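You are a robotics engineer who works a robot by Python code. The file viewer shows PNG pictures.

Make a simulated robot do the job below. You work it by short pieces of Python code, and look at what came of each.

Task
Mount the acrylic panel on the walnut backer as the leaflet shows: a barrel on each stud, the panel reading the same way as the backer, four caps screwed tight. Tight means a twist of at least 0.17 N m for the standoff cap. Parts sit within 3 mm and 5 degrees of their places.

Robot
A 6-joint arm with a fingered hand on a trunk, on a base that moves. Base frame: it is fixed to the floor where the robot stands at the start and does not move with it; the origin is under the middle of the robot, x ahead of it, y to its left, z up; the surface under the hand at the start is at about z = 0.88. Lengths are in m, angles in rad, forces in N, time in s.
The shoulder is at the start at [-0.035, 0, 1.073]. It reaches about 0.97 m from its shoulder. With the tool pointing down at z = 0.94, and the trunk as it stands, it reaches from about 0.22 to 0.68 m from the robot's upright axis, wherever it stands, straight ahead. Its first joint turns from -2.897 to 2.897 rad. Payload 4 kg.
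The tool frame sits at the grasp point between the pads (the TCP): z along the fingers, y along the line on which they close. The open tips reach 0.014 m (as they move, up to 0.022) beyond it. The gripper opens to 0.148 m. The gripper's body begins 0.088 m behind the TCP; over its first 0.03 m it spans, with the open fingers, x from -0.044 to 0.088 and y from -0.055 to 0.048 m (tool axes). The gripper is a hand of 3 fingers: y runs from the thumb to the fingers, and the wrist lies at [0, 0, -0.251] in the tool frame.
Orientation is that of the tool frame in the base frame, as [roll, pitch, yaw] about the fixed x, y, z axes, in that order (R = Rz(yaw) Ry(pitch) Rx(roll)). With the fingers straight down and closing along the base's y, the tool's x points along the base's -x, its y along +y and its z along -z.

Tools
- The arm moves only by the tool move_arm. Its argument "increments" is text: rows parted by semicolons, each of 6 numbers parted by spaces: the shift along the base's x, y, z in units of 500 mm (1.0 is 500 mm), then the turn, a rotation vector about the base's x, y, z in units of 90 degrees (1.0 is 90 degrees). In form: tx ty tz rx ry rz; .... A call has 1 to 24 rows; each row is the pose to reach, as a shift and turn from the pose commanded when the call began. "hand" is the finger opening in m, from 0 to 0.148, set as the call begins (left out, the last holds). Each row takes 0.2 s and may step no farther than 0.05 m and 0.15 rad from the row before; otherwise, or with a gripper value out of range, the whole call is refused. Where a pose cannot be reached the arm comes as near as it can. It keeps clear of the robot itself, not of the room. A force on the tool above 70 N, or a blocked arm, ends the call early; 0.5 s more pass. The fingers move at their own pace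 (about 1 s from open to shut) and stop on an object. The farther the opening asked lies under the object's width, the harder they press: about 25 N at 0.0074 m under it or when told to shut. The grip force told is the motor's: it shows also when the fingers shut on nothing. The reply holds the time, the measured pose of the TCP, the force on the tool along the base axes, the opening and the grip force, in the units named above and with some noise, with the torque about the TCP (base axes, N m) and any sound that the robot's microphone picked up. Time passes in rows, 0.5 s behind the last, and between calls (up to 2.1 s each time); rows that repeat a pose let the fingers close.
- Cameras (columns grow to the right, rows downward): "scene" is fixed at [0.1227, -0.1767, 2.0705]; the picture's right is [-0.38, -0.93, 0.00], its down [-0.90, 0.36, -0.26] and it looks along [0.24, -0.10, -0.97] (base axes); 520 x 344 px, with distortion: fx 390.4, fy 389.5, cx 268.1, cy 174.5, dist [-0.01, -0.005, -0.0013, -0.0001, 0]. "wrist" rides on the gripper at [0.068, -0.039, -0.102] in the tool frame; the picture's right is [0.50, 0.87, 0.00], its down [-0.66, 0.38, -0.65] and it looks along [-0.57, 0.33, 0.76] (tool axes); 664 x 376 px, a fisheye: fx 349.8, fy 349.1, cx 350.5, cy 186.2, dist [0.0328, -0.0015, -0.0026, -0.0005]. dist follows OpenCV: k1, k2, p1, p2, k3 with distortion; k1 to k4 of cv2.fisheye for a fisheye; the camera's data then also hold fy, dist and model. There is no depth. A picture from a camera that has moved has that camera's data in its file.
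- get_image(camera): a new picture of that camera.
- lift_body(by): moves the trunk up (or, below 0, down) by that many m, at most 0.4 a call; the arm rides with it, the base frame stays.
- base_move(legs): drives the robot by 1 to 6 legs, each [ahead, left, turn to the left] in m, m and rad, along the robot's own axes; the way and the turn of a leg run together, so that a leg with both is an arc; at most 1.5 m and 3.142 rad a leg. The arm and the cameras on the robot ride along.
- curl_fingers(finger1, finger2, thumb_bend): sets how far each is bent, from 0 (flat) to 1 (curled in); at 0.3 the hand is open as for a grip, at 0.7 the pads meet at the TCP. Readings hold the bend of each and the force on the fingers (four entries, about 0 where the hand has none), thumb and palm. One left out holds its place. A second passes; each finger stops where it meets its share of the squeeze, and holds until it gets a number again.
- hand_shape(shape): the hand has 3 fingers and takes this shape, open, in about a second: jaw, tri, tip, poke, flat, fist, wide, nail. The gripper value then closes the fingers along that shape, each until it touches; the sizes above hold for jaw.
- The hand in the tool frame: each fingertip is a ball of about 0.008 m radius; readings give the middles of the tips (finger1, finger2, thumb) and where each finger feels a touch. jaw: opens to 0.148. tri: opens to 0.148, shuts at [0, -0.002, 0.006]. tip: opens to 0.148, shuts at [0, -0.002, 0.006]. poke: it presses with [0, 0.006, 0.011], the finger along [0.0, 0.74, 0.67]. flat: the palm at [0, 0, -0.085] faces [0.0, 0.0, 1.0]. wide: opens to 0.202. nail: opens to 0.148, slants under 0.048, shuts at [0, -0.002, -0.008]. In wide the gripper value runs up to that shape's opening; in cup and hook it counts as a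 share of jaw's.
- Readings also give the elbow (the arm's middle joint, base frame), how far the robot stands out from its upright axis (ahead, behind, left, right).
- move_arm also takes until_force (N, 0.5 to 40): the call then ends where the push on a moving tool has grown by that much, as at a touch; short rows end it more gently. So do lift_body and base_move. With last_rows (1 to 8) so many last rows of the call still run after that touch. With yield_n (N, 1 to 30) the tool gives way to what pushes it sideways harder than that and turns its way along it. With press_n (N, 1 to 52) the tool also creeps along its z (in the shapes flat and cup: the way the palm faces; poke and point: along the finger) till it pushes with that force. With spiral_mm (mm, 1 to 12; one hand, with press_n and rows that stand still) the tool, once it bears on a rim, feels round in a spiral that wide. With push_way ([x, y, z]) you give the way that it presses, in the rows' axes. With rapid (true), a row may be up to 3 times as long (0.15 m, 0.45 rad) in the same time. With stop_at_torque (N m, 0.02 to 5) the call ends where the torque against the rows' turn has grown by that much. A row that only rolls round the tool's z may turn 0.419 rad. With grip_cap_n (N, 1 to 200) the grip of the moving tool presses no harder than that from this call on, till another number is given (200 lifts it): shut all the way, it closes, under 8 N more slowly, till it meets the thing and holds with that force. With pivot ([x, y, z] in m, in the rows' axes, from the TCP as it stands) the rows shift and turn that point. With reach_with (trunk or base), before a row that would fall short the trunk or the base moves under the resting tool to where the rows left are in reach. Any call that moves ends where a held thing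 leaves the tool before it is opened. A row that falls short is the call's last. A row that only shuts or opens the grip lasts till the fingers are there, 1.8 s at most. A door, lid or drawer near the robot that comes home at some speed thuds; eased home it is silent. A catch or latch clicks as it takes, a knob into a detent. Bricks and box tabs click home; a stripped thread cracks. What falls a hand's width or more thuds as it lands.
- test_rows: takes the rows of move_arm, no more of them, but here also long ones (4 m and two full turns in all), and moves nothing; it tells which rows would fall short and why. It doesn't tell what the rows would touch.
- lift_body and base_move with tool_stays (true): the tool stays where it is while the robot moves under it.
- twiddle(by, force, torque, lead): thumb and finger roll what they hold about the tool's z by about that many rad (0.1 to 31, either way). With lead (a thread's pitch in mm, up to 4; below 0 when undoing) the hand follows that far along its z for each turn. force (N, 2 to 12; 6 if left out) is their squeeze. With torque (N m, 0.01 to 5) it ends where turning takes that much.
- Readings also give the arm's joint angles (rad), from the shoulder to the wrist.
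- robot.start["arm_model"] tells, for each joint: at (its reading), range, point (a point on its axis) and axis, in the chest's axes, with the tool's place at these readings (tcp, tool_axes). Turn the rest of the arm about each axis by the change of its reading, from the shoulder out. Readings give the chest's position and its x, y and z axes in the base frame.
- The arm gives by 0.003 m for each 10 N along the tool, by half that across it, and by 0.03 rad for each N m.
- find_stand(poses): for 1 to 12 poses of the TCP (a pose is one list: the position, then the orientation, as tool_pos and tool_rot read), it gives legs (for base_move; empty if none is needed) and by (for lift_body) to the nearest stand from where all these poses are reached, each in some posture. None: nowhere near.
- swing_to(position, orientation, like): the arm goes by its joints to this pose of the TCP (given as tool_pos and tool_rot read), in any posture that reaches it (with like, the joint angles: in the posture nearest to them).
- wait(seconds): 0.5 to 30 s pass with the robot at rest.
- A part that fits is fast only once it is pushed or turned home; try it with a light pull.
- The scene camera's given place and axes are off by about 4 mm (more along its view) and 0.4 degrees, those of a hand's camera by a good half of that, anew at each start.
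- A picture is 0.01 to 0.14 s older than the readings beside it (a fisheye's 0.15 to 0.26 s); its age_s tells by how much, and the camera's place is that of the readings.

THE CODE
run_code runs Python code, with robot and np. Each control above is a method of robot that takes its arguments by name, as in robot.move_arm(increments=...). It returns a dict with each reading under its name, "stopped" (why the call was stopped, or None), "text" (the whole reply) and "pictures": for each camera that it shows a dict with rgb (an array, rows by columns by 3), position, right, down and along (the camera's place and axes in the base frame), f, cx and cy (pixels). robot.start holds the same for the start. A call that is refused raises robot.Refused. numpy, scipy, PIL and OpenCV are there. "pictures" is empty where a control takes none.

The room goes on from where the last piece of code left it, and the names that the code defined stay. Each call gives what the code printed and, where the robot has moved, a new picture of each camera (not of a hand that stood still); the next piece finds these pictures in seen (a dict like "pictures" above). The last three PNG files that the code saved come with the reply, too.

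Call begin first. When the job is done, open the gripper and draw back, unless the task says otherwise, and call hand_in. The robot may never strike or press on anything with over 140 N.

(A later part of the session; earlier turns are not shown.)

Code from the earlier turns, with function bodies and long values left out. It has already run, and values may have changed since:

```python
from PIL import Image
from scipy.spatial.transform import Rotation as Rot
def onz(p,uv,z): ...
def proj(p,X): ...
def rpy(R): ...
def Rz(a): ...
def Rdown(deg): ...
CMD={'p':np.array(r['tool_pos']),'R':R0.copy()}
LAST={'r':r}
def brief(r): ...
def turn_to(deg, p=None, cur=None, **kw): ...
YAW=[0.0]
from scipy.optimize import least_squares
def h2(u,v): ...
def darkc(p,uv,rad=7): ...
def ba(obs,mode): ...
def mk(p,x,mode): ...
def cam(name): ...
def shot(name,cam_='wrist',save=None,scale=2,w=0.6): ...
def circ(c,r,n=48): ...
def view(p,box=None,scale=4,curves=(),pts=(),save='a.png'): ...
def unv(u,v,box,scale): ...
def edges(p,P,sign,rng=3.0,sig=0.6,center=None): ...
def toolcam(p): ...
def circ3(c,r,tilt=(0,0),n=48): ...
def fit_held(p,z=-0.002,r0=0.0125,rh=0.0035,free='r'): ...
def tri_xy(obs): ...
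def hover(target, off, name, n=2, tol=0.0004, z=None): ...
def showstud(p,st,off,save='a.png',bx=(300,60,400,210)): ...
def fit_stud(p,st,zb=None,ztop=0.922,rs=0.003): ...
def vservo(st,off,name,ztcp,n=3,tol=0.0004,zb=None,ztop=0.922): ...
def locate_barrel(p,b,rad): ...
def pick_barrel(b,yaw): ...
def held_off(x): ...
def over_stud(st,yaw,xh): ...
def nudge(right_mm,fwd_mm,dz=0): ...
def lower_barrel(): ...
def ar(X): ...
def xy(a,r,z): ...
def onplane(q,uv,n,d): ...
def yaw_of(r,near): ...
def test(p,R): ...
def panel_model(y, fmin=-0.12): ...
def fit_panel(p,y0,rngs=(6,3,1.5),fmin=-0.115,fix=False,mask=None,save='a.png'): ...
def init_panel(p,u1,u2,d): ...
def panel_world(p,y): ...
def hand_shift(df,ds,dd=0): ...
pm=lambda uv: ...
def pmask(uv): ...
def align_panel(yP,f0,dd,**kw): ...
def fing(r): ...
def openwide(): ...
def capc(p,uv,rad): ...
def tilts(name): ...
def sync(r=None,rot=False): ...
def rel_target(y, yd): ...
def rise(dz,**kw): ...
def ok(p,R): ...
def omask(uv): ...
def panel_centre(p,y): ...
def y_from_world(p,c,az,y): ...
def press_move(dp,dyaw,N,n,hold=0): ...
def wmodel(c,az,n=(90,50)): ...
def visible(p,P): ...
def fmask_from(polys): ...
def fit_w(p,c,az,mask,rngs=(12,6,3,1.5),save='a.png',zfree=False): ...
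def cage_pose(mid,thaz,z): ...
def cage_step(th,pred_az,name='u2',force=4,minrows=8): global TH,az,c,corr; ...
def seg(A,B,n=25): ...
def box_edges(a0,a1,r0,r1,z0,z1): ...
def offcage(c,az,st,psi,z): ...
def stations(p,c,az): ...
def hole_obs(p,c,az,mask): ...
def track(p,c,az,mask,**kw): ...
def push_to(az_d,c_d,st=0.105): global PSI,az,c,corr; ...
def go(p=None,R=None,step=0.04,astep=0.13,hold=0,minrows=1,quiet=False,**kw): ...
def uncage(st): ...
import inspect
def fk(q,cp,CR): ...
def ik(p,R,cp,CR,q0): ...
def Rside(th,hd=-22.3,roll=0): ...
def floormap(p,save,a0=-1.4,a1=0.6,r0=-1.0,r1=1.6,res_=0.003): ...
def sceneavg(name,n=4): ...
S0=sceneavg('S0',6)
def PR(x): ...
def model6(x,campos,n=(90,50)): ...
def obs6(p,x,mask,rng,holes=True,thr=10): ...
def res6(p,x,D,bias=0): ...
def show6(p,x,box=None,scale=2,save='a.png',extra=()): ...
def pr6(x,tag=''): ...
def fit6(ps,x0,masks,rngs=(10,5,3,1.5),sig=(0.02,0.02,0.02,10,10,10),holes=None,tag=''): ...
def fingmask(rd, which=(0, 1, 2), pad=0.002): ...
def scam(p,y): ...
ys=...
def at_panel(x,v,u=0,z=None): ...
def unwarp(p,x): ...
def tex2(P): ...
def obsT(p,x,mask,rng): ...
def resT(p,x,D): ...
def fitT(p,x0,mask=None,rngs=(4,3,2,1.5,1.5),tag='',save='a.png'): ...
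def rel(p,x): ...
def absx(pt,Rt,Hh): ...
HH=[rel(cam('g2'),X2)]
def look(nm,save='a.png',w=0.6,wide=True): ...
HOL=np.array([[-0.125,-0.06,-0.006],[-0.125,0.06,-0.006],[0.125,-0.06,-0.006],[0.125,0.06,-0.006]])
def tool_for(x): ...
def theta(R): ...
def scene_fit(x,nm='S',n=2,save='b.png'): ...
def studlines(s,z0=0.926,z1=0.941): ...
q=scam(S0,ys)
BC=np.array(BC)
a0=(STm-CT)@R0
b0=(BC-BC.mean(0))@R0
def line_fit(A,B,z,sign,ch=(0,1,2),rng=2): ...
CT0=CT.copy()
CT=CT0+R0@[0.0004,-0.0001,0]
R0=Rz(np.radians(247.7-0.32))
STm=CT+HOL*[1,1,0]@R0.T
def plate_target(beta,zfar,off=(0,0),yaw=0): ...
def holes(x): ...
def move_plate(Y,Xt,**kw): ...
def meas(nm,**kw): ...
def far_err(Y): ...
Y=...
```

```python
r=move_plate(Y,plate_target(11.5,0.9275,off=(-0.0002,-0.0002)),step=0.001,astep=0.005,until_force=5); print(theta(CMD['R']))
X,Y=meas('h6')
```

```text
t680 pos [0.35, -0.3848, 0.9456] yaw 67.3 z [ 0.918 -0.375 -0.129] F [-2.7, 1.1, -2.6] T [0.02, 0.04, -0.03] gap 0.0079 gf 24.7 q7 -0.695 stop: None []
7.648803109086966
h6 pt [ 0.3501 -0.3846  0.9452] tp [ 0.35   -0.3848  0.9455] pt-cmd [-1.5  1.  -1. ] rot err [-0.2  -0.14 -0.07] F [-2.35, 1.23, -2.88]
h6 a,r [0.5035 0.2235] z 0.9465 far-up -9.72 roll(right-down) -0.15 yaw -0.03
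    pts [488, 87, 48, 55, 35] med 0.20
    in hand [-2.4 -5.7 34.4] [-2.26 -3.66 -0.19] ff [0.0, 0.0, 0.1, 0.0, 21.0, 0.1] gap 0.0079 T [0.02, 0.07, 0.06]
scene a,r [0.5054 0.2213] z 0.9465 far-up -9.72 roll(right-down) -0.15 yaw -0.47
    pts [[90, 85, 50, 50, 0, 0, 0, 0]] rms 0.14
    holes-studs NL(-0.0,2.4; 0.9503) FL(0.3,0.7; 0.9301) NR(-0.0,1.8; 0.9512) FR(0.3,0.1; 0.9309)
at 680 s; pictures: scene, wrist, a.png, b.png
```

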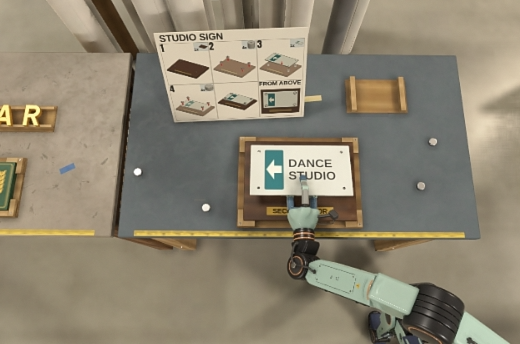

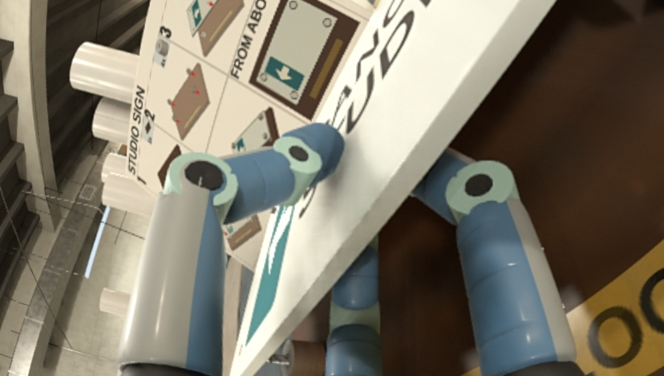

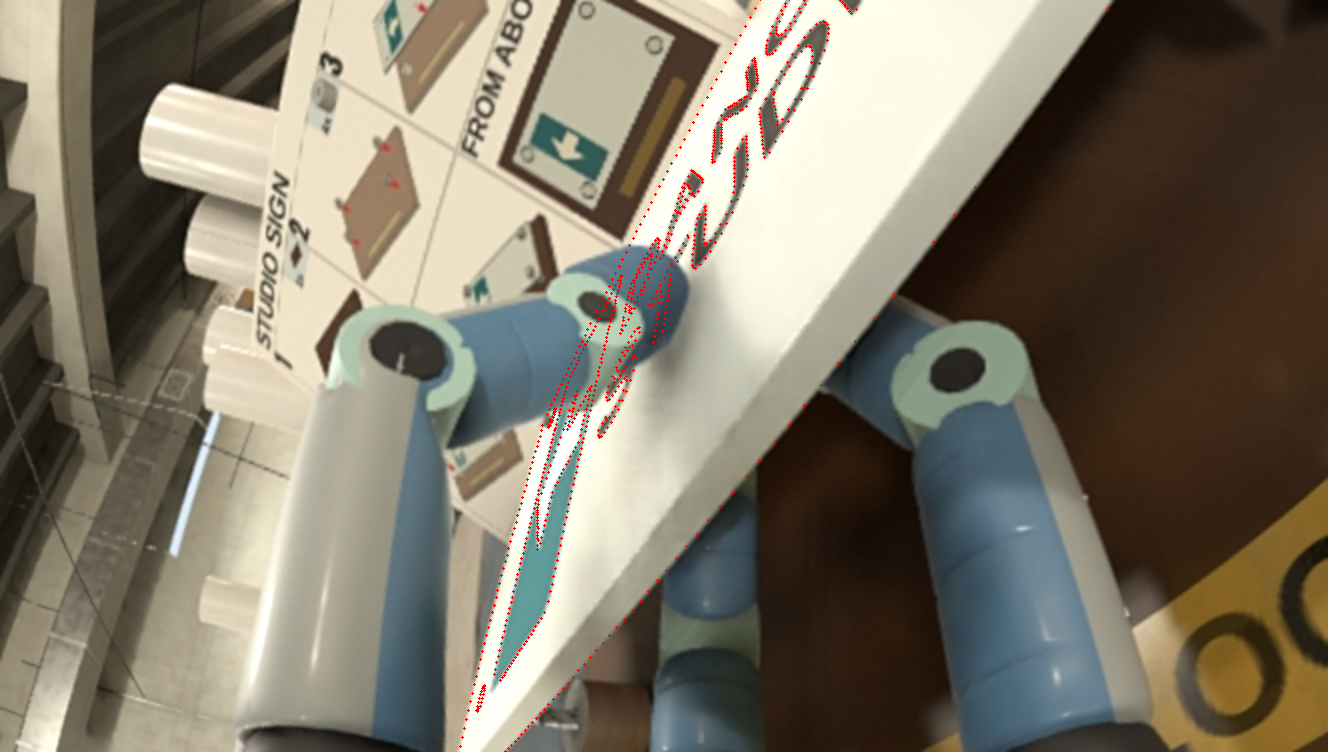

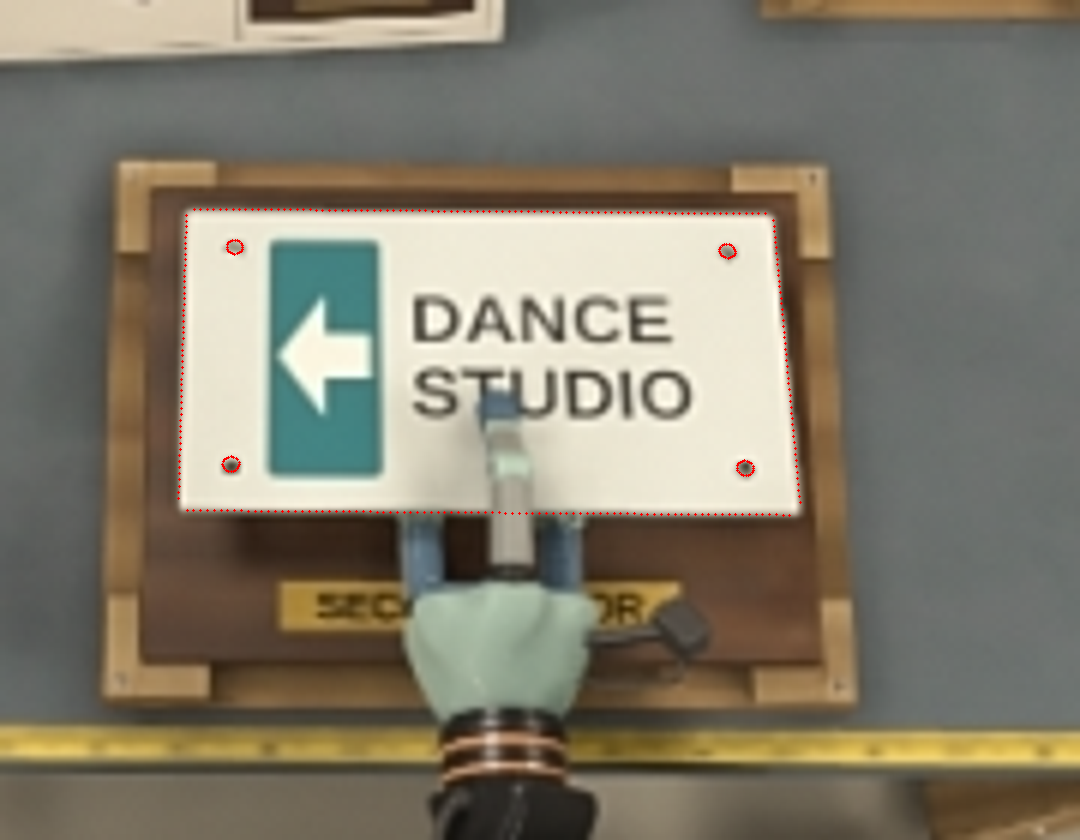

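```python
O_=np.array([0,-0.003,0.005])
def head(R): return np.degrees(np.arctan2(R[1,2],R[0,2]))
def rollof(R): M=Rside(theta(R),head(R)).T@R; return np.degrees(np.arctan2(M[1,0],M[0,0]))
def pinch_move(Y,beta,th,roll,off=(0,0),**kw):
    op=HH[0][1].T@(O_-HH[0][0])      # pinch in the panel's frame
    Xt=plate_target(beta,0.928+0.0125*np.tan(np.radians(beta)),off)
    d=(Xt[:3]+PR(Xt)@op)-(Y[:3]+PR(Y)@op); R2=Rside(th,head(CMD['R']),roll)
    print('pinch shift',np.round(d@R0*1000,1))
    return go(CMD['p']+CMD['R']@O_+d-R2@O_,R2,**kw)
print(head(CMD['R']),rollof(CMD['R']))
r=pinch_move(Y,6.5,11.5,rollof(CMD['R'])*0.6,off=(0,-0.0006),step=0.001,astep=0.008,until_force=6,grip_cap_n=14,hand=0.0)
X,Y=meas('h7')
```

```text
-22.12982842737438 3.6487435711013605
pinch shift [-0.  -1.8 -6. ]
t682 pos [0.3488, -0.3838, 0.9396] yaw 67.2 z [ 0.908 -0.372 -0.192] F [0.9, 0.3, -1.8] T [0.01, -0.05, 0.0] gap 0.0069 gf 14.1 q7 -0.744 stop: None []
h7 pt [ 0.3486 -0.384   0.9396] tp [ 0.3487 -0.3836  0.9397] pt-cmd [-1.2  0.9 -0.9] rot err [ 0.09 -0.47 -0.27] F [0.22, -0.6, -1.89]
h7 a,r [0.503  0.2233] z 0.9423 far-up -6.68 roll(right-down) -0.09 yaw 0.06
    pts [481, 91, 46, 53, 51] med 0.19
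    in hand [-2.8 -9.4 34.8] [ 4.42 -2.57  0.2 ] ff [0.0, 0.0, 0.0, 0.0, 13.2, 0.0] gap 0.0069 T [-0.04, -0.04, -0.03]
scene a,r [0.5045 0.2216] z 0.9423 far-up -6.68 roll(right-down) -0.10 yaw -0.49
    pts [[90, 85, 50, 50, 0, 0, 0, 0]] rms 0.14
    holes-studs NL(0.3,1.5; 0.9430) FL(0.7,0.7; 0.9290) NR(0.3,0.7; 0.9435) FR(0.7,-0.1; 0.9296)
at 683 s; pictures: scene, wrist, a.png, b.png
```

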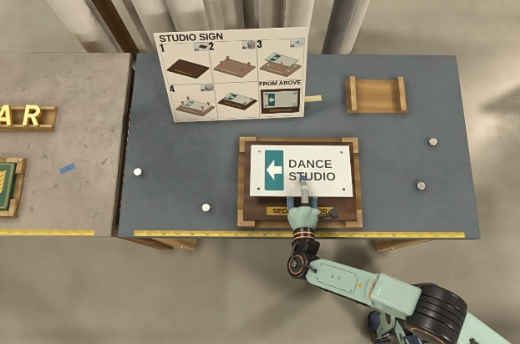

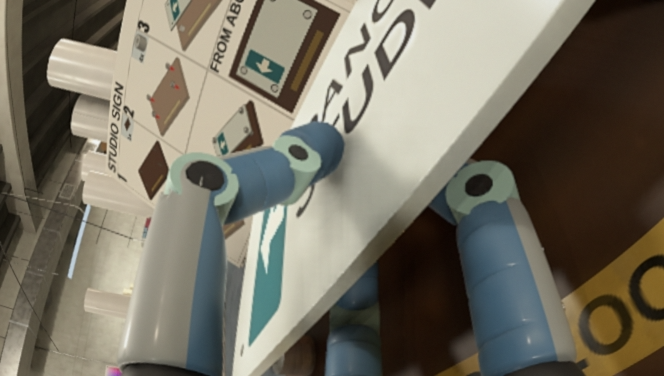

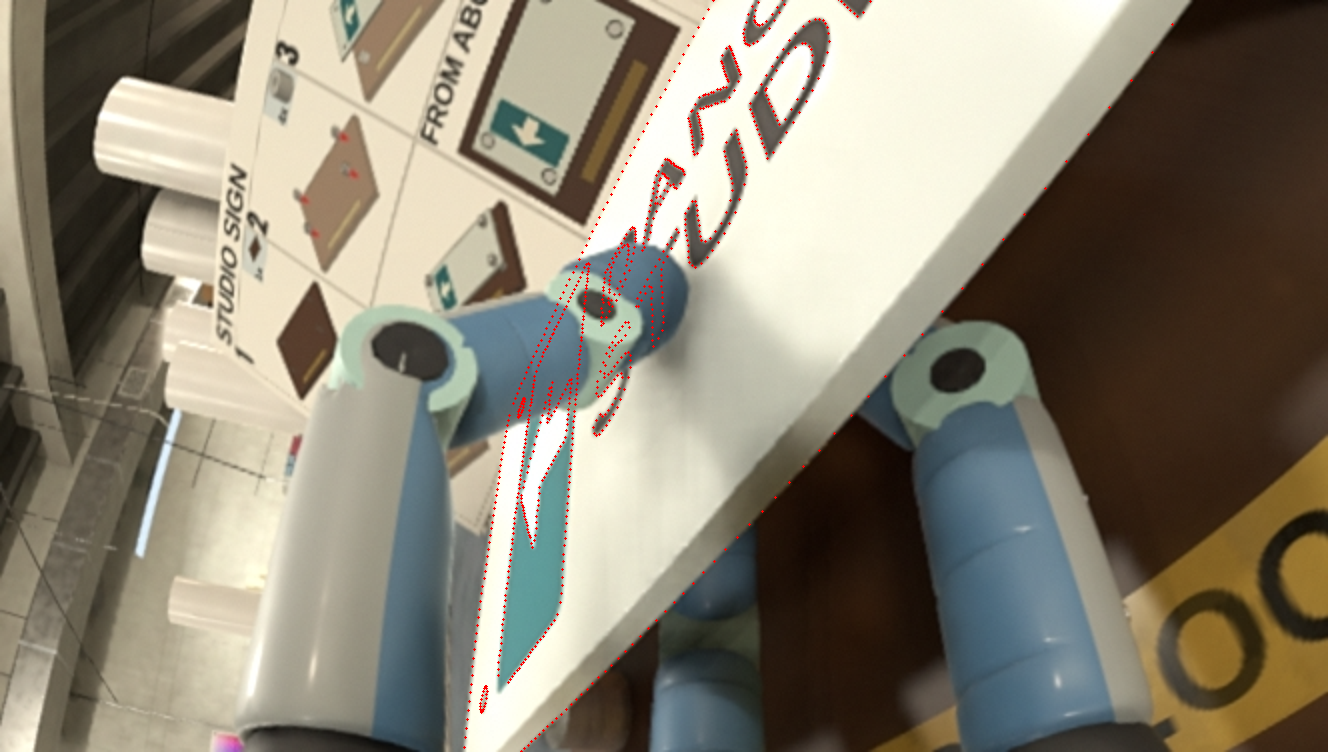

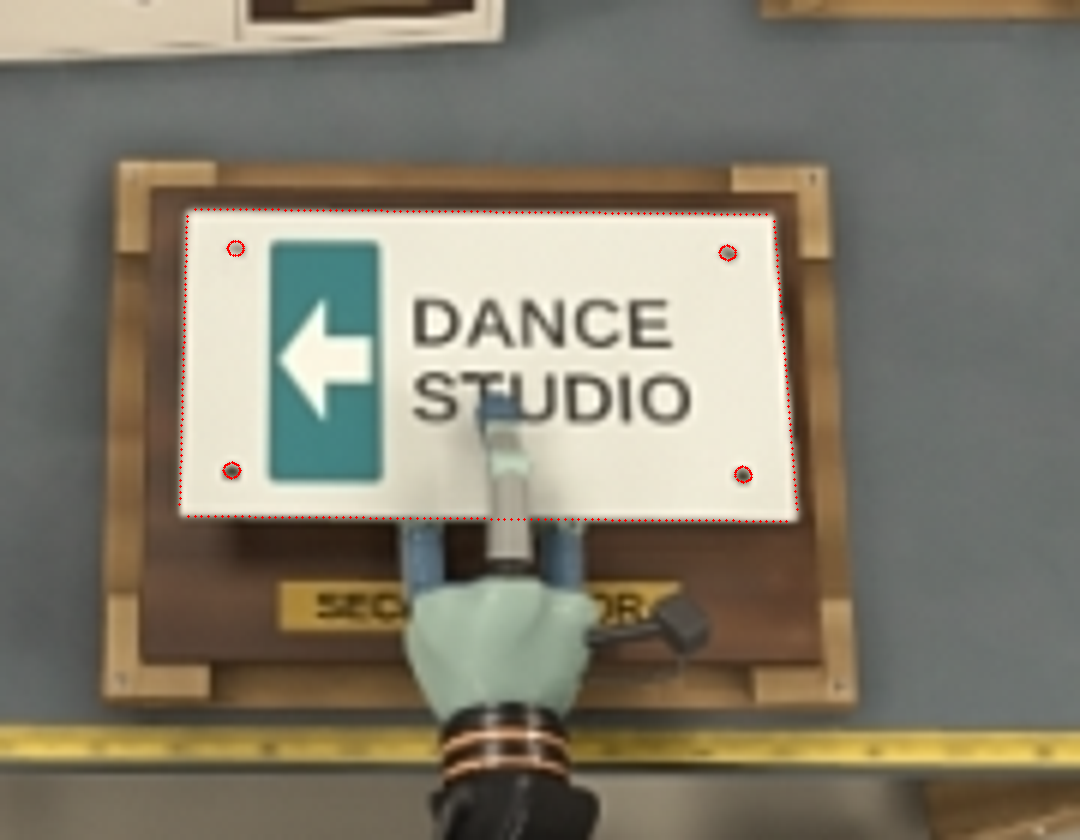

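```python
r=pinch_move(Y,2.7,14.5,0.5,off=(0,-0.0005),step=0.0007,astep=0.006,until_force=5)
X,Y=meas('h8')
```

```text
pinch shift [-0.4 -1.4 -7. ]
t686 pos [0.3472, -0.383, 0.9334] yaw 67.6 z [ 0.897 -0.366 -0.248] F [-0.6, -0.5, -1.5] T [-0.02, -0.08, 0.0] gap 0.0068 gf 13.8 q7 -0.805 stop: None []
h8 pt [ 0.3471 -0.3823  0.9342] tp [ 0.3476 -0.382   0.9345] pt-cmd [-1.3  1.7  0.3] rot err [ 0.19 -0.27 -0.17] F [-0.32, -0.56, -1.85]
h8 a,r [0.5009 0.2223] z 0.9384 far-up -2.90 roll(right-down) -0.13 yaw -0.26
    pts [468, 96, 47, 46, 78] med 0.20
    in hand [ -2.4 -12.9  33.7] [11.43 -0.87 -0.26] ff [0.0, 0.0, 0.1, 0.0, 14.1, 0.0] gap 0.0068 T [-0.05, -0.08, 0.03]
scene a,r [0.5031 0.2201] z 0.9384 far-up -2.90 roll(right-down) -0.13 yaw -0.82
    pts [[90, 85, 50, 50, 0, 0, 0, 0]] rms 0.12
    holes-studs NL(-1.6,0.8; 0.9351) FL(-0.5,0.6; 0.9290) NR(-1.6,-1.4; 0.9358) FR(-0.5,-1.5; 0.9297)
at 686 s; pictures: scene, wrist, a.png, b.png
```

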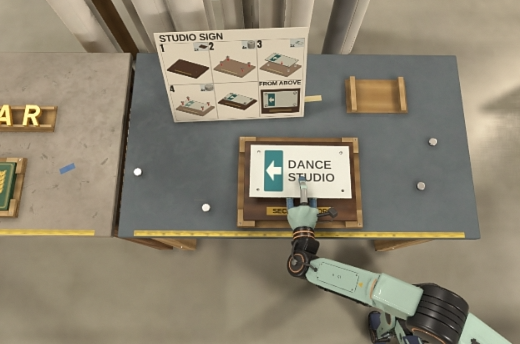

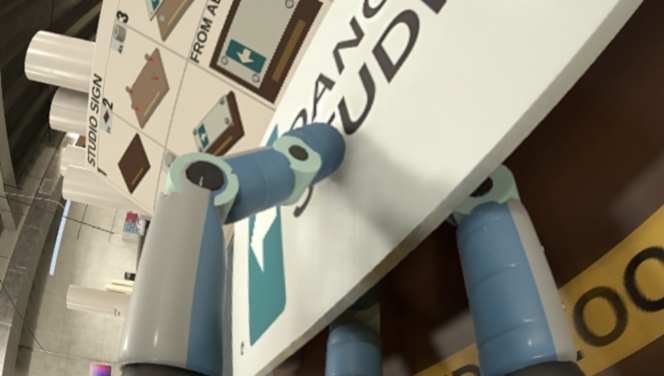

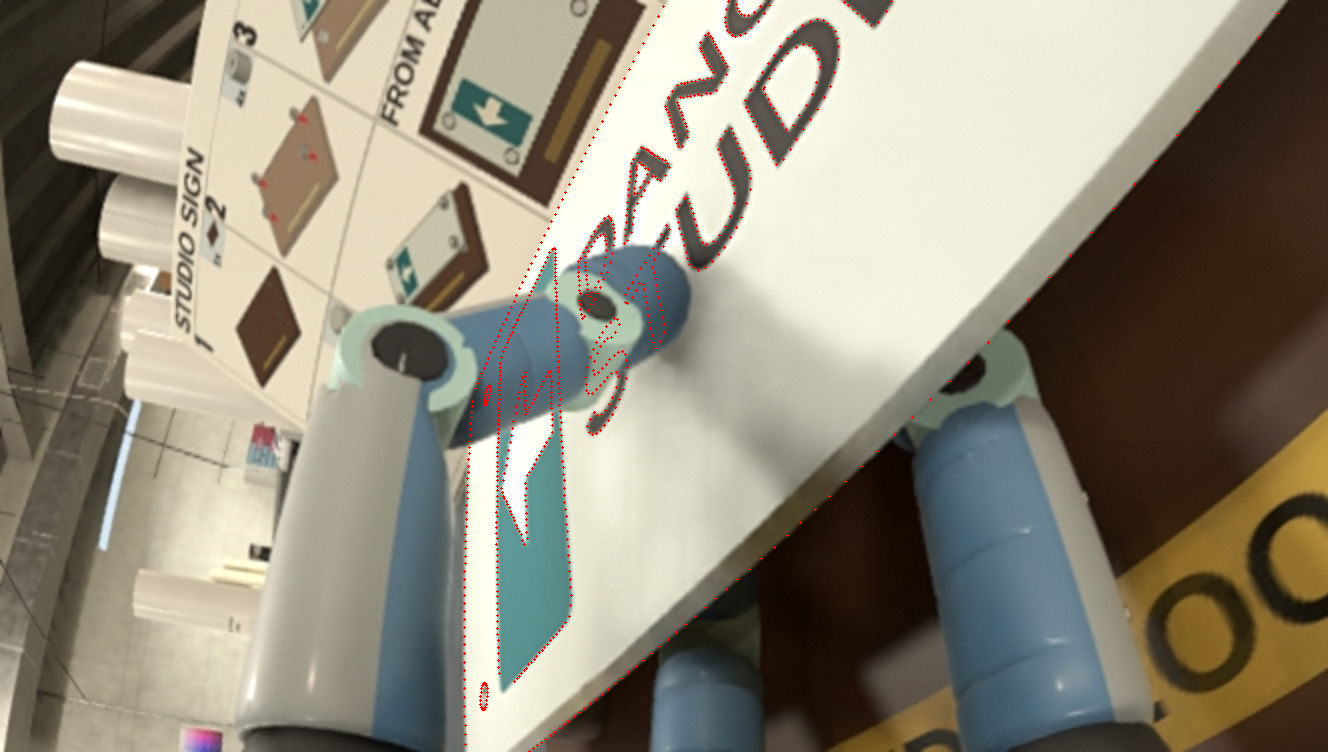

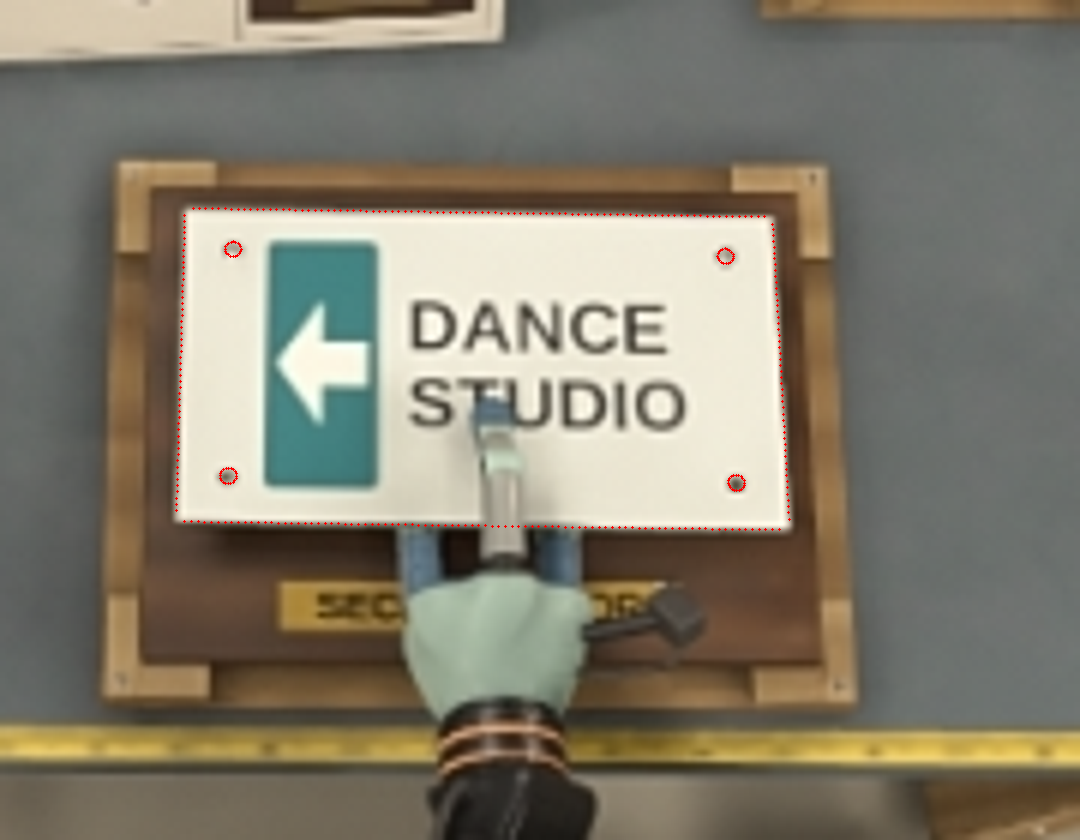

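```python
r=go(hand=0.016,hold=3); fing(r)
r=go(hand=0.022,hold=3); fing(r)
X=look('h9',save=None); holes(X)
r=go(CMD['p']-R0@[0,0.035,0.0005],step=0.002,until_force=4); fing(r)
if not r['stopped']:
    r=go(CMD['p']-R0@[0,0.035,0],step=0.002,until_force=4); fing(r)
p=shot('h10'); x0=plate_target(0,0.929); X=fitT(p,x0,fingmask(p['rd']),rngs=(8,5,3,2,1.5)); holes(X); fing(p['rd'])
x0=plate_target(0,0.926); Y=scene_fit(x0)
```

```text
t688 pos [0.3473, -0.3817, 0.9324] yaw 67.6 z [ 0.897 -0.365 -0.25 ] F [-0.03, -0.27, -2.15] T [-0.02, 0.03, 0.01] gap 0.0142 gf 0.2 q7 -0.808 stop: None []
 bend [0.68, 0.68, 0.66] ff [1.0, 1.5, 0.0, 0.0, 0.0, 0.1] F [-0.03, -0.27, -2.15] tips [[0.0092, 0.0082, 0.0046], [-0.0085, 0.0081, 0.0037], [-0.0006, -0.0129, 0.0053]] touch [[0.009, 0.0011, 0.0035], [-0.0095, 0.002, 0.0029], None] None
t690 pos [0.3471, -0.3818, 0.9324] yaw 67.6 z [ 0.897 -0.365 -0.25 ] F [-0.1, -0.17, -2.18] T [-0.01, 0.01, -0.03] gap 0.0231 gf 0.0 q7 -0.808 stop: None []
 bend [0.63, 0.63, 0.64] ff [0.9, 1.5, 0.0, 0.1, 0.1, 0.0] F [-0.1, -0.17, -2.18] tips [[0.0178, 0.0101, 0.0069], [-0.0181, 0.0098, 0.0077], [0.0002, -0.0194, 0.0051]] touch [[0.0179, 0.003, 0.0046], [-0.0201, 0.0026, 0.0051], None] None
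h9 pt [ 0.3478 -0.3821  0.9327] tp [ 0.3474 -0.3817  0.9324] pt-cmd [-0.7  2.  -1.2] rot err [ 0.18 -0.15 -0.13] F [-0.21, 0.0, -2.41]
h9 a,r [0.5069 0.2206] z 0.9339 far-up -1.51 roll(right-down) 0.37 yaw 0.21
    pts [337, 107, 44, 54, 0] med 0.30
    in hand [ -3.6 -11.4  39.8] [12.93 -0.37  0.24] ff [0.8, 1.4, 0.1, 0.0, 0.0, 0.0] gap 0.0222 T [-0.03, -0.01, -0.01]
    holes-studs NL(-0.0,2.5; 0.9303) FL(-1.2,2.5; 0.9271) NR(-0.1,4.8; 0.9286) FR(-1.2,4.8; 0.9255)
t694 pos [0.3149, -0.3709, 0.931] yaw 67.6 z [ 0.897 -0.365 -0.25 ] F [-0.1, 0.5, -1.1] T [0.01, -0.01, 0.03] gap 0.0227 gf 0.1 q7 -0.756 stop: None []
 bend [0.64, 0.64, 0.64] ff [0.8, 1.2, 0.1, 0.1, 0.0, 0.0] F [-0.1, 0.5, -1.1] tips [[0.0171, 0.0094, 0.006], [-0.0158, 0.0095, 0.006], [0.0002, -0.0194, 0.0051]] touch [[0.0161, 0.0031, 0.0037], [-0.0167, 0.0031, 0.0033], None] None
t698 pos [0.2825, -0.3558, 0.9313] yaw 67.6 z [ 0.897 -0.365 -0.25 ] F [-0.1, 0.6, 1.1] T [0.0, -0.01, 0.01] gap 0.0225 gf 0.0 q7 -0.716 stop: None []
 bend [0.64, 0.64, 0.64] ff [0.0, 0.1, 0.0, 0.1, 0.0, 0.0] F [-0.1, 0.6, 1.1] tips [[0.016, 0.009, 0.0055], [-0.0162, 0.0091, 0.0059], [0.0002, -0.0194, 0.0051]] touch None None
h10 pt [ 0.2828 -0.3559  0.9318] tp [ 0.2826 -0.3559  0.9313] pt-cmd [-1.   1.2 -1.5] rot err [ 0.2  -0.18 -0.13] F [0.07, -0.02, 0.03]
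 a,r [0.4999 0.2236] z 0.9344 far-up 0.14 roll(right-down) -0.12 yaw 0.20
    pts [388, 101, 54, 29, 91] med 0.20
    holes-studs NL(3.1,-4.3; 0.9280) FL(2.0,-4.3; 0.9283) NR(3.1,-2.0; 0.9285) FR(2.0,-2.0; 0.9288)
 bend [0.64, 0.64, 0.64] ff [0.1, 0.0, 0.1, 0.0, 0.0, 0.1] F [0.07, -0.02, 0.03] tips [[0.016, 0.009, 0.0055], [-0.0162, 0.0091, 0.0059], [0.0002, -0.0194, 0.0051]] touch None None
scene a,r [0.502  0.2225] z 0.9320 far-up 0.00 roll(right-down) -0.00 yaw -0.33
    pts [[90, 90, 50, 50, 0, 0, 0, 0]] rms 0.17
    holes-studs NL(1.4,-1.0; 0.9260) FL(1.4,-1.0; 0.9260) NR(1.4,-1.1; 0.9260) FR(1.4,-1.1; 0.9260)
at 699 s; pictures: scene, wrist, a.png, b.png
```

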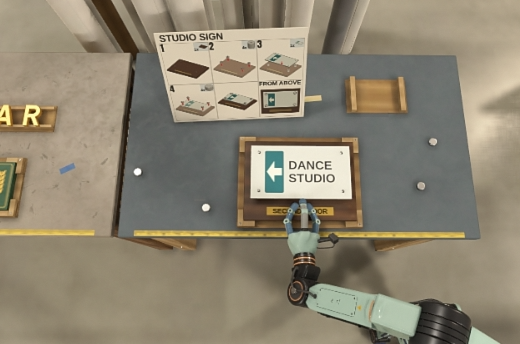

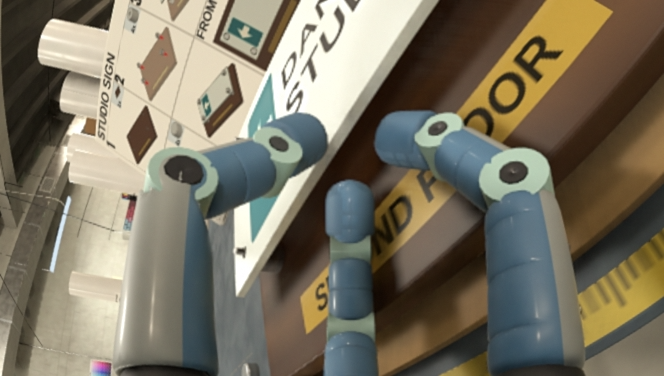

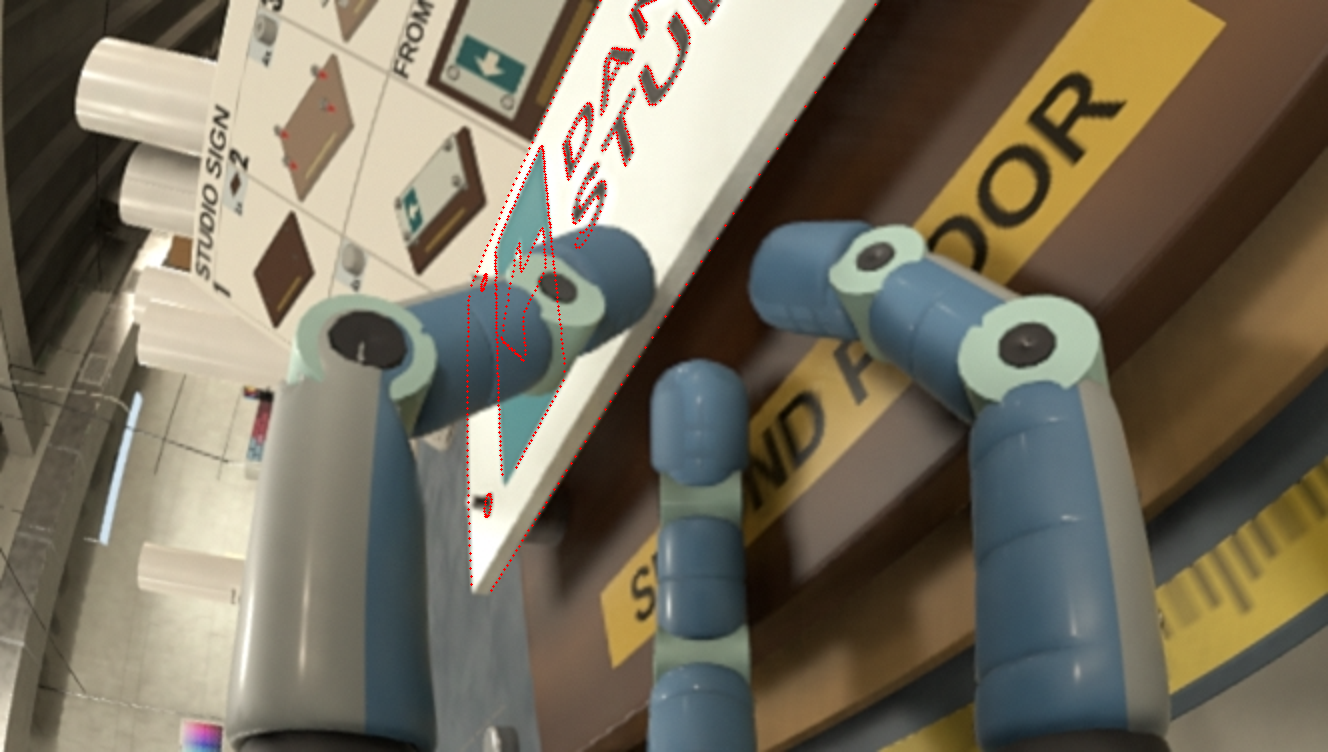

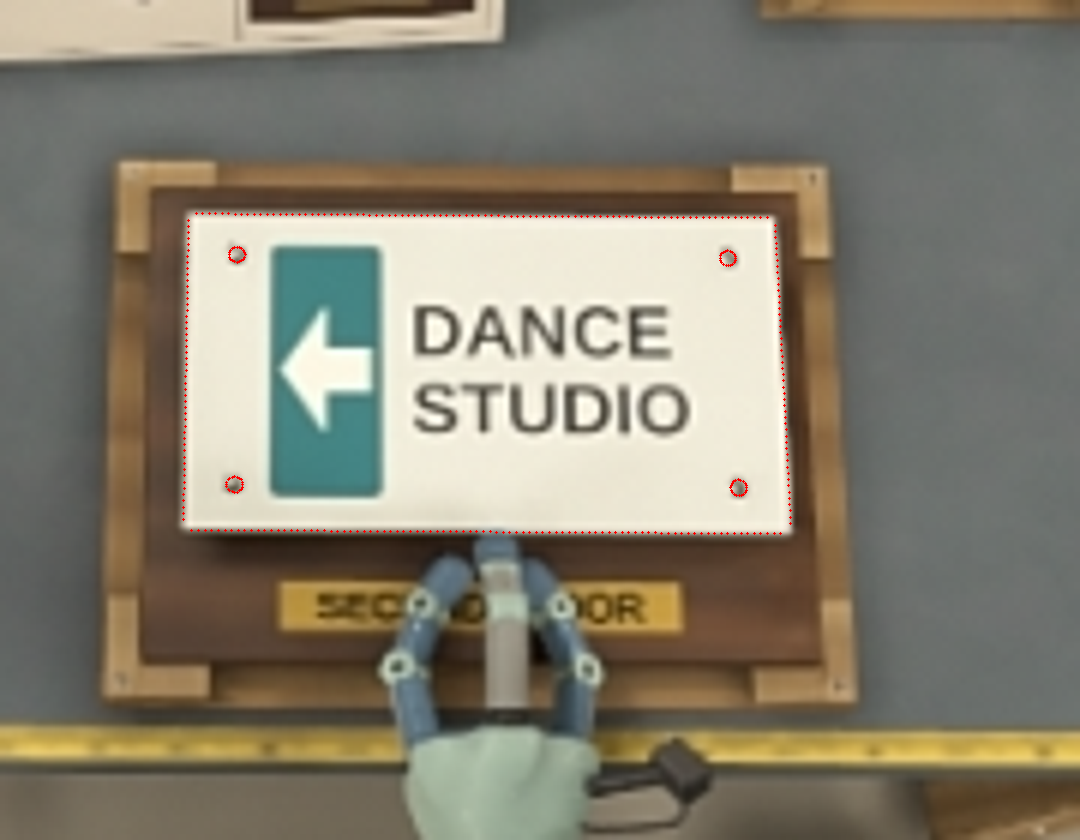

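```python
go(CMD['p']-R0@[0,0.012,-0.008],step=0.005,quiet=True)
go(xy(0.40,0.24,1.05),step=0.02,quiet=True)
go(xy(0.52,0.50,1.10),Rside(20),step=0.03)
rd=LAST['r']; cp=np.array(rd['chest position']); CR=np.array(rd['chest axes']).T
P_=xy(0.42,0.62,1.09); R2=Rdown(-100)
q,e=ik(P_,R2,cp,CR,[-0.2,0.15,0,1.56,0,1.26,0]); print(q,e)
r=robot.swing_to(position=P_.tolist(),orientation=list(rpy(R2)),like=q.tolist()); LAST['r']=r; brief(r); print(r['joint angles'])
CMD['p']=P_.copy(); CMD['R']=R2.copy(); YAW[0]=-100
r=robot.base_move(legs=[[0,0.35,0],[0.125,0,0]]); print(r['stopped'])
r=robot.wait(seconds=1.5); LAST['r']=r; sync(r,True); YAW[0]=yaw_of(r,-100)
print(ar(np.r_[r['robot x, y, heading'][:2],0]),r['robot x, y, heading'],ar(CMD['p']),YAW)
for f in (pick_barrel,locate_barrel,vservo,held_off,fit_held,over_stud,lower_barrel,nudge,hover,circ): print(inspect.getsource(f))
```

```text
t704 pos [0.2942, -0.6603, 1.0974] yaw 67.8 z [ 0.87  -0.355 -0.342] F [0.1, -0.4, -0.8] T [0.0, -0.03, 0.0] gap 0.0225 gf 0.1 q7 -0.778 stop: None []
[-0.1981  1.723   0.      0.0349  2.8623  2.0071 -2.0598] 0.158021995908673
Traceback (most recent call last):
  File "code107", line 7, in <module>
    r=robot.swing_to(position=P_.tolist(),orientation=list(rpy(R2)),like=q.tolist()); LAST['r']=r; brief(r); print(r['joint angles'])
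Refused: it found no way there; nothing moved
at 704 s; pictures: scene, wrist
```

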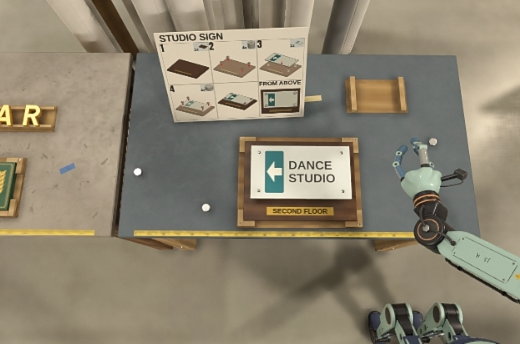

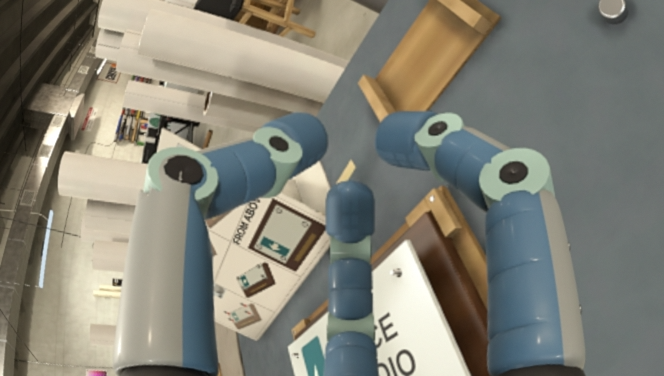

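```python
P_=xy(0.41,0.66,1.095); R2=Rdown(-100)
r=robot.swing_to(position=P_.tolist(),orientation=[float(t) for t in rpy(R2)],like=[-0.208,0.15,0.0,1.562,-0.028,1.264,0.017]); LAST['r']=r; brief(r); print(r['joint angles'])
CMD['p']=P_.copy(); CMD['R']=R2.copy(); YAW[0]=-100
r=robot.base_move(legs=[[0,0.35,0],[0.125,0,0]]); print(r['stopped'])
r=robot.wait(seconds=1.5); LAST['r']=r; sync(r,True); YAW[0]=yaw_of(r,-100)
print(ar(np.r_[r['robot x, y, heading'][:2],0]),r['robot x, y, heading'],ar(CMD['p']),YAW)
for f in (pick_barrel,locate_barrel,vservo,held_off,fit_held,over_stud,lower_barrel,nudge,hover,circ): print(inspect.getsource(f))
```

```text
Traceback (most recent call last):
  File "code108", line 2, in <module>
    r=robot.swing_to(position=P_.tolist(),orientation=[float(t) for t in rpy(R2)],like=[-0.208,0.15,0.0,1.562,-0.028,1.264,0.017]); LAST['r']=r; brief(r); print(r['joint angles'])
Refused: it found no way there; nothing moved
at 704 s; pictures: scene, wrist
```

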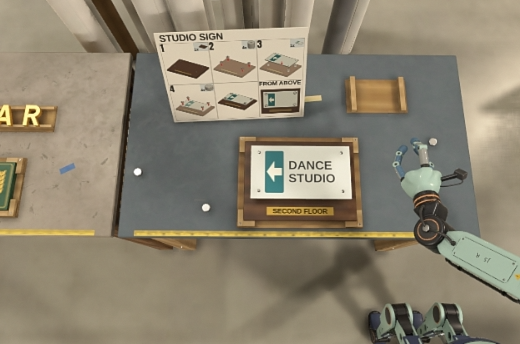

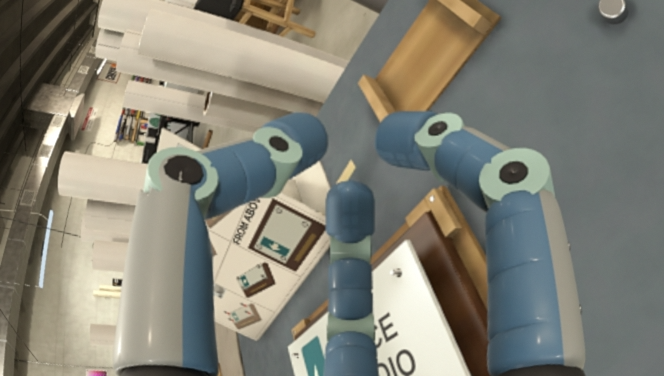

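```python
print(Rdown(-100))
import types
def names(co): 
    s=set(co.co_names)
    for k in co.co_consts:
        if isinstance(k,types.CodeType): s|=names(k)
    return s
for fn in 'KD camR ray onz proj tri a2s Rm rpy Rz Rdown pose sync rows_to fmt brief go turn_to shot h2 darkc mk cam circ view unv edges toolcam circ3 fit_held tri_xy hover xy showstud fit_stud vservo locate_barrel pick_barrel held_off over_stud nudge lower_barrel ar onplane yaw_of test rise ok press_move'.split():
    print(fn,[n for n in names(globals()[fn].__code__) if n in globals() and not callable(globals()[n]) and not isinstance(globals()[n],types.ModuleType)],end='; ')
```

```text
[[-0.8423 -0.5391  0.    ]
 [ 0.5391 -0.8423  0.    ]
 [ 0.      0.      1.    ]]
KD []; camR ['T']; ray ['T']; onz []; proj []; tri []; a2s []; Rm []; rpy []; Rz []; Rdown ['R0']; pose []; sync ['CMD', 'LAST']; rows_to ['T', 'CMD']; fmt []; brief []; go ['robot', 'CMD', 'LAST']; turn_to ['YAW', 'CMD']; shot ['robot', 'SH', 'CMD', 'T', 'LAST']; h2 []; darkc []; mk ['T', 'Rc0', 'cn']; cam ['SH', 'XM']; circ []; view []; unv []; edges []; toolcam ['XM', 'Rc0', 'T', 'cn']; circ3 []; fit_held ['x']; tri_xy []; hover ['CMD']; xy ['A_', 'R_']; showstud []; fit_stud ['x', 'T', 'ZB']; vservo ['CMD']; locate_barrel ['T']; pick_barrel ['CMD']; held_off []; over_stud ['CMD']; nudge ['SH', 'Rc0', 'CMD']; lower_barrel ['CMD']; ar ['R_', 'A_']; onplane []; yaw_of []; test ['robot', 'T', 'CMD']; rise ['CMD']; ok []; press_move ['LAST', 'robot', 'CMD', 'YAW']; def pick_barrel(b,yaw):
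    b=np.array([b[0],b[1],0.9])
    turn_to(yaw,[b[0],b[1],0.99],hand=0.05)
    go([b[0],b[1],0.955],quiet=True)
    p=shot('g3'); b=locate_barrel(p,b,9)
    go([b[0],b[1],0.925],quiet=True)
    p=shot('g4'); b=locate_barrel(p,b,11)
    e=b-p['pt']; go([CMD['p'][0]+e[0],CMD['p'][1]+e[1],CMD['p'][2]-(p['pt'][2]-0.898)],step=0.01,until_force=5)
    p=shot('g5'); b=locate_barrel(p,b,13); zt=p['pt'][2]-0.9
    r=go(hand=0.0,grip_cap_n=15,hold=8); print(r['finger forces'])
    r=go([CMD['p'][0],CMD['p'][1],0.99],step=0.02)
    p=shot('g7'); x=fit_held(p,z=zt)
    return x

at 704 s; pictures: none, as the robot has not moved
```

```python
RB=R0.copy(); R0=np.diag([-1.,1,-1]); print(Rdown(-100))
def plate_target(beta,zfar,off=(0,0),yaw=0):
    R=Rz(np.radians(247.7-0.32+yaw))@Rot.from_rotvec([-np.radians(beta),0,0]).as_matrix()
    x=np.r_[0,0,0,np.degrees(Rot.from_matrix(Rz(np.radians(247.7)).T@R).as_rotvec())]; far=np.array([0,0.06,-0.006]); x[:3]=CT+RB@[off[0],0.06+off[1],zfar]-R@far; return x
def holes(x):
    Hw=x[:3]+HOL@PR(x).T; d=(Hw-STm)@RB
    print('    holes-studs',' '.join('%s(%.1f,%.1f; %.4f)'%(n,e[0]*1000,e[1]*1000,e[2]) for n,e in zip(('NL','FL','NR','FR'),d))); return d
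P_=xy(0.41,0.66,1.095); R2=Rdown(-100); assert R2[2,2]<-0.99
q,e=ik(P_,R2,cp,CR,[-0.2,0.15,0,1.56,0,1.26,0]); print(q,e); assert e<1e-3
r=robot.swing_to(position=P_.tolist(),orientation=[float(t) for t in rpy(R2)],like=q.tolist()); LAST['r']=r; brief(r); print(r['joint angles'])
CMD['p']=P_.copy(); CMD['R']=R2.copy(); YAW[0]=-100
r=robot.base_move(legs=[[0,0.35,0],[0.125,0,0]]); print(r['stopped'])
r=robot.wait(seconds=1.5); LAST['r']=r; sync(r,True); YAW[0]=yaw_of(r,-100)
print(ar(np.r_[r['robot x, y, heading'][:2],0]),r['robot x, y, heading'],ar(CMD['p']),YAW)
```

```text
[[ 0.1736  0.9848  0.    ]
 [ 0.9848 -0.1736  0.    ]
 [ 0.      0.     -1.    ]]
[-0.233   0.1713  0.      1.5382 -0.0407  1.2673  0.0346] 4.760875321682766e-11
t707 pos [0.1331, -0.7669, 1.095] yaw -100.2 z [-0.     0.002 -1.   ] F [-0.1, 1.1, -0.2] T [-0.03, 0.03, -0.03] gap 0.0225 gf 0.1 q7 0.035 stop: None []
[-0.232, 0.173, 0.0, 1.539, -0.04, 1.265, 0.035]
None
[0.0782 0.4084] [-0.0805, -0.4079, -0.384] [0.5398 0.306 ] [np.float64(-100.24427491778943)]
at 713 s; pictures: scene, wrist
```

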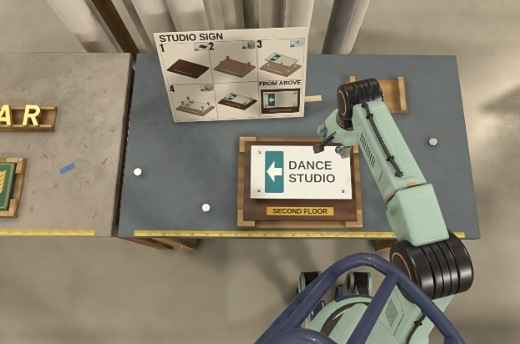

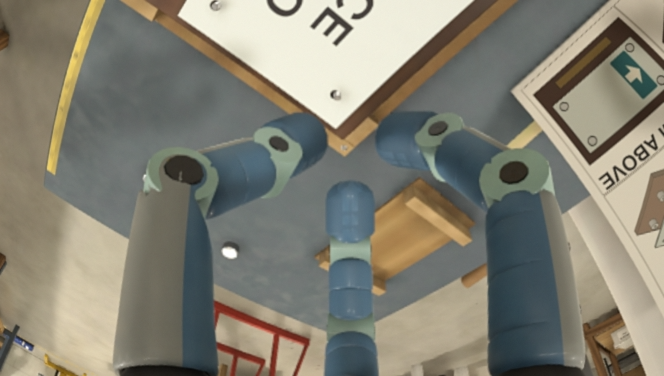

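```python
turn_to(-100,np.r_[STm[3][:2],0.975],hand=0.05,step=0.03)
p=shot('t1'); A1=view(p,(270,70,430,230),5,[circ3(STm[3]+[0,0,0.932],0.004,n=24),circ3(STm[3]+[0,0,0.939],0.003,n=24)],save=None)
x0=plate_target(0,0.926); XS=fit6([p],x0,[fingmask(p['rd'])],rngs=(8,5,3,1.5),sig=(.01,.01,.003,.5,.5,1)); holes(XS)
C4=np.array([0.2094,-0.7303,0.891])
go(CMD['p']+[0,0,0.03],quiet=True)
turn_to(-120,np.r_[C4[:2],1.0]); p=shot('t2')
go(np.r_[C4[:2],0.925],step=0.02)
p=shot('t3'); A2=view(p,(270,50,430,210),5,[circ3(C4,0.0125,n=36),circ3(C4-[0,0,0.011],0.0125,n=36)],save=None)
Image.fromarray(np.hstack([A1,A2])).save('a.png')
view(cam('h10'),(80,0,300,180),6,save='b.png');
```

```text
t714 pos [0.3901, -0.5336, 0.976] yaw -100.2 z [-0.     0.001 -1.   ] F [-0.5, 1.1, 0.5] T [-0.01, 0.0, -0.01] gap 0.0507 gf 0.1 q7 -0.075 stop: None []
t1 pt [ 0.3898 -0.5336  0.9764] tp [ 0.3902 -0.5332  0.9765] pt-cmd [-1.1 -1.6  1.4] rot err [ 0.11 -0.02 -0.27] F [-0.01, -0.11, 0.16]
 a,r [0.5001 0.2216] z 0.9342 far-up 0.25 roll(right-down) 0.22 yaw 0.29
    pts [[29, 0, 34, 0, 12, 0, 0, 0]] rms 0.30
    holes-studs NL(1.1,-4.2; 0.9285) FL(-0.2,-4.3; 0.9290) NR(1.1,-1.6; 0.9275) FR(-0.2,-1.6; 0.9280)
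t717 pos [0.2114, -0.7304, 1.0048] yaw -120.0 z [ 0.     0.003 -1.   ] F [-0.2, 0.0, 0.9] T [-0.02, -0.02, -0.01] gap 0.0509 gf 0.1 q7 -0.372 stop: None []
t2 pt [ 0.2121 -0.7307  1.0042] tp [ 0.2119 -0.7299  1.0046] pt-cmd [ 2.7 -0.4  4.2] rot err [0.13 0.12 0.01] F [-0.15, 0.12, 0.29]
t719 pos [0.2084, -0.7286, 0.9263] yaw -120.1 z [-0.002  0.004 -1.   ] F [0.5, 0.8, -0.1] T [0.0, 0.02, 0.02] gap 0.0509 gf 0.2 q7 -0.375 stop: None []
t3 pt [ 0.2083 -0.7287  0.9261] tp [ 0.2084 -0.7287  0.9267] pt-cmd [-1.1  1.6  1.1] rot err [ 0.12  0.11 -0.03] F [-0.17, 0.29, 0.28]
at 719 s; pictures: scene, wrist, a.png, b.png
```

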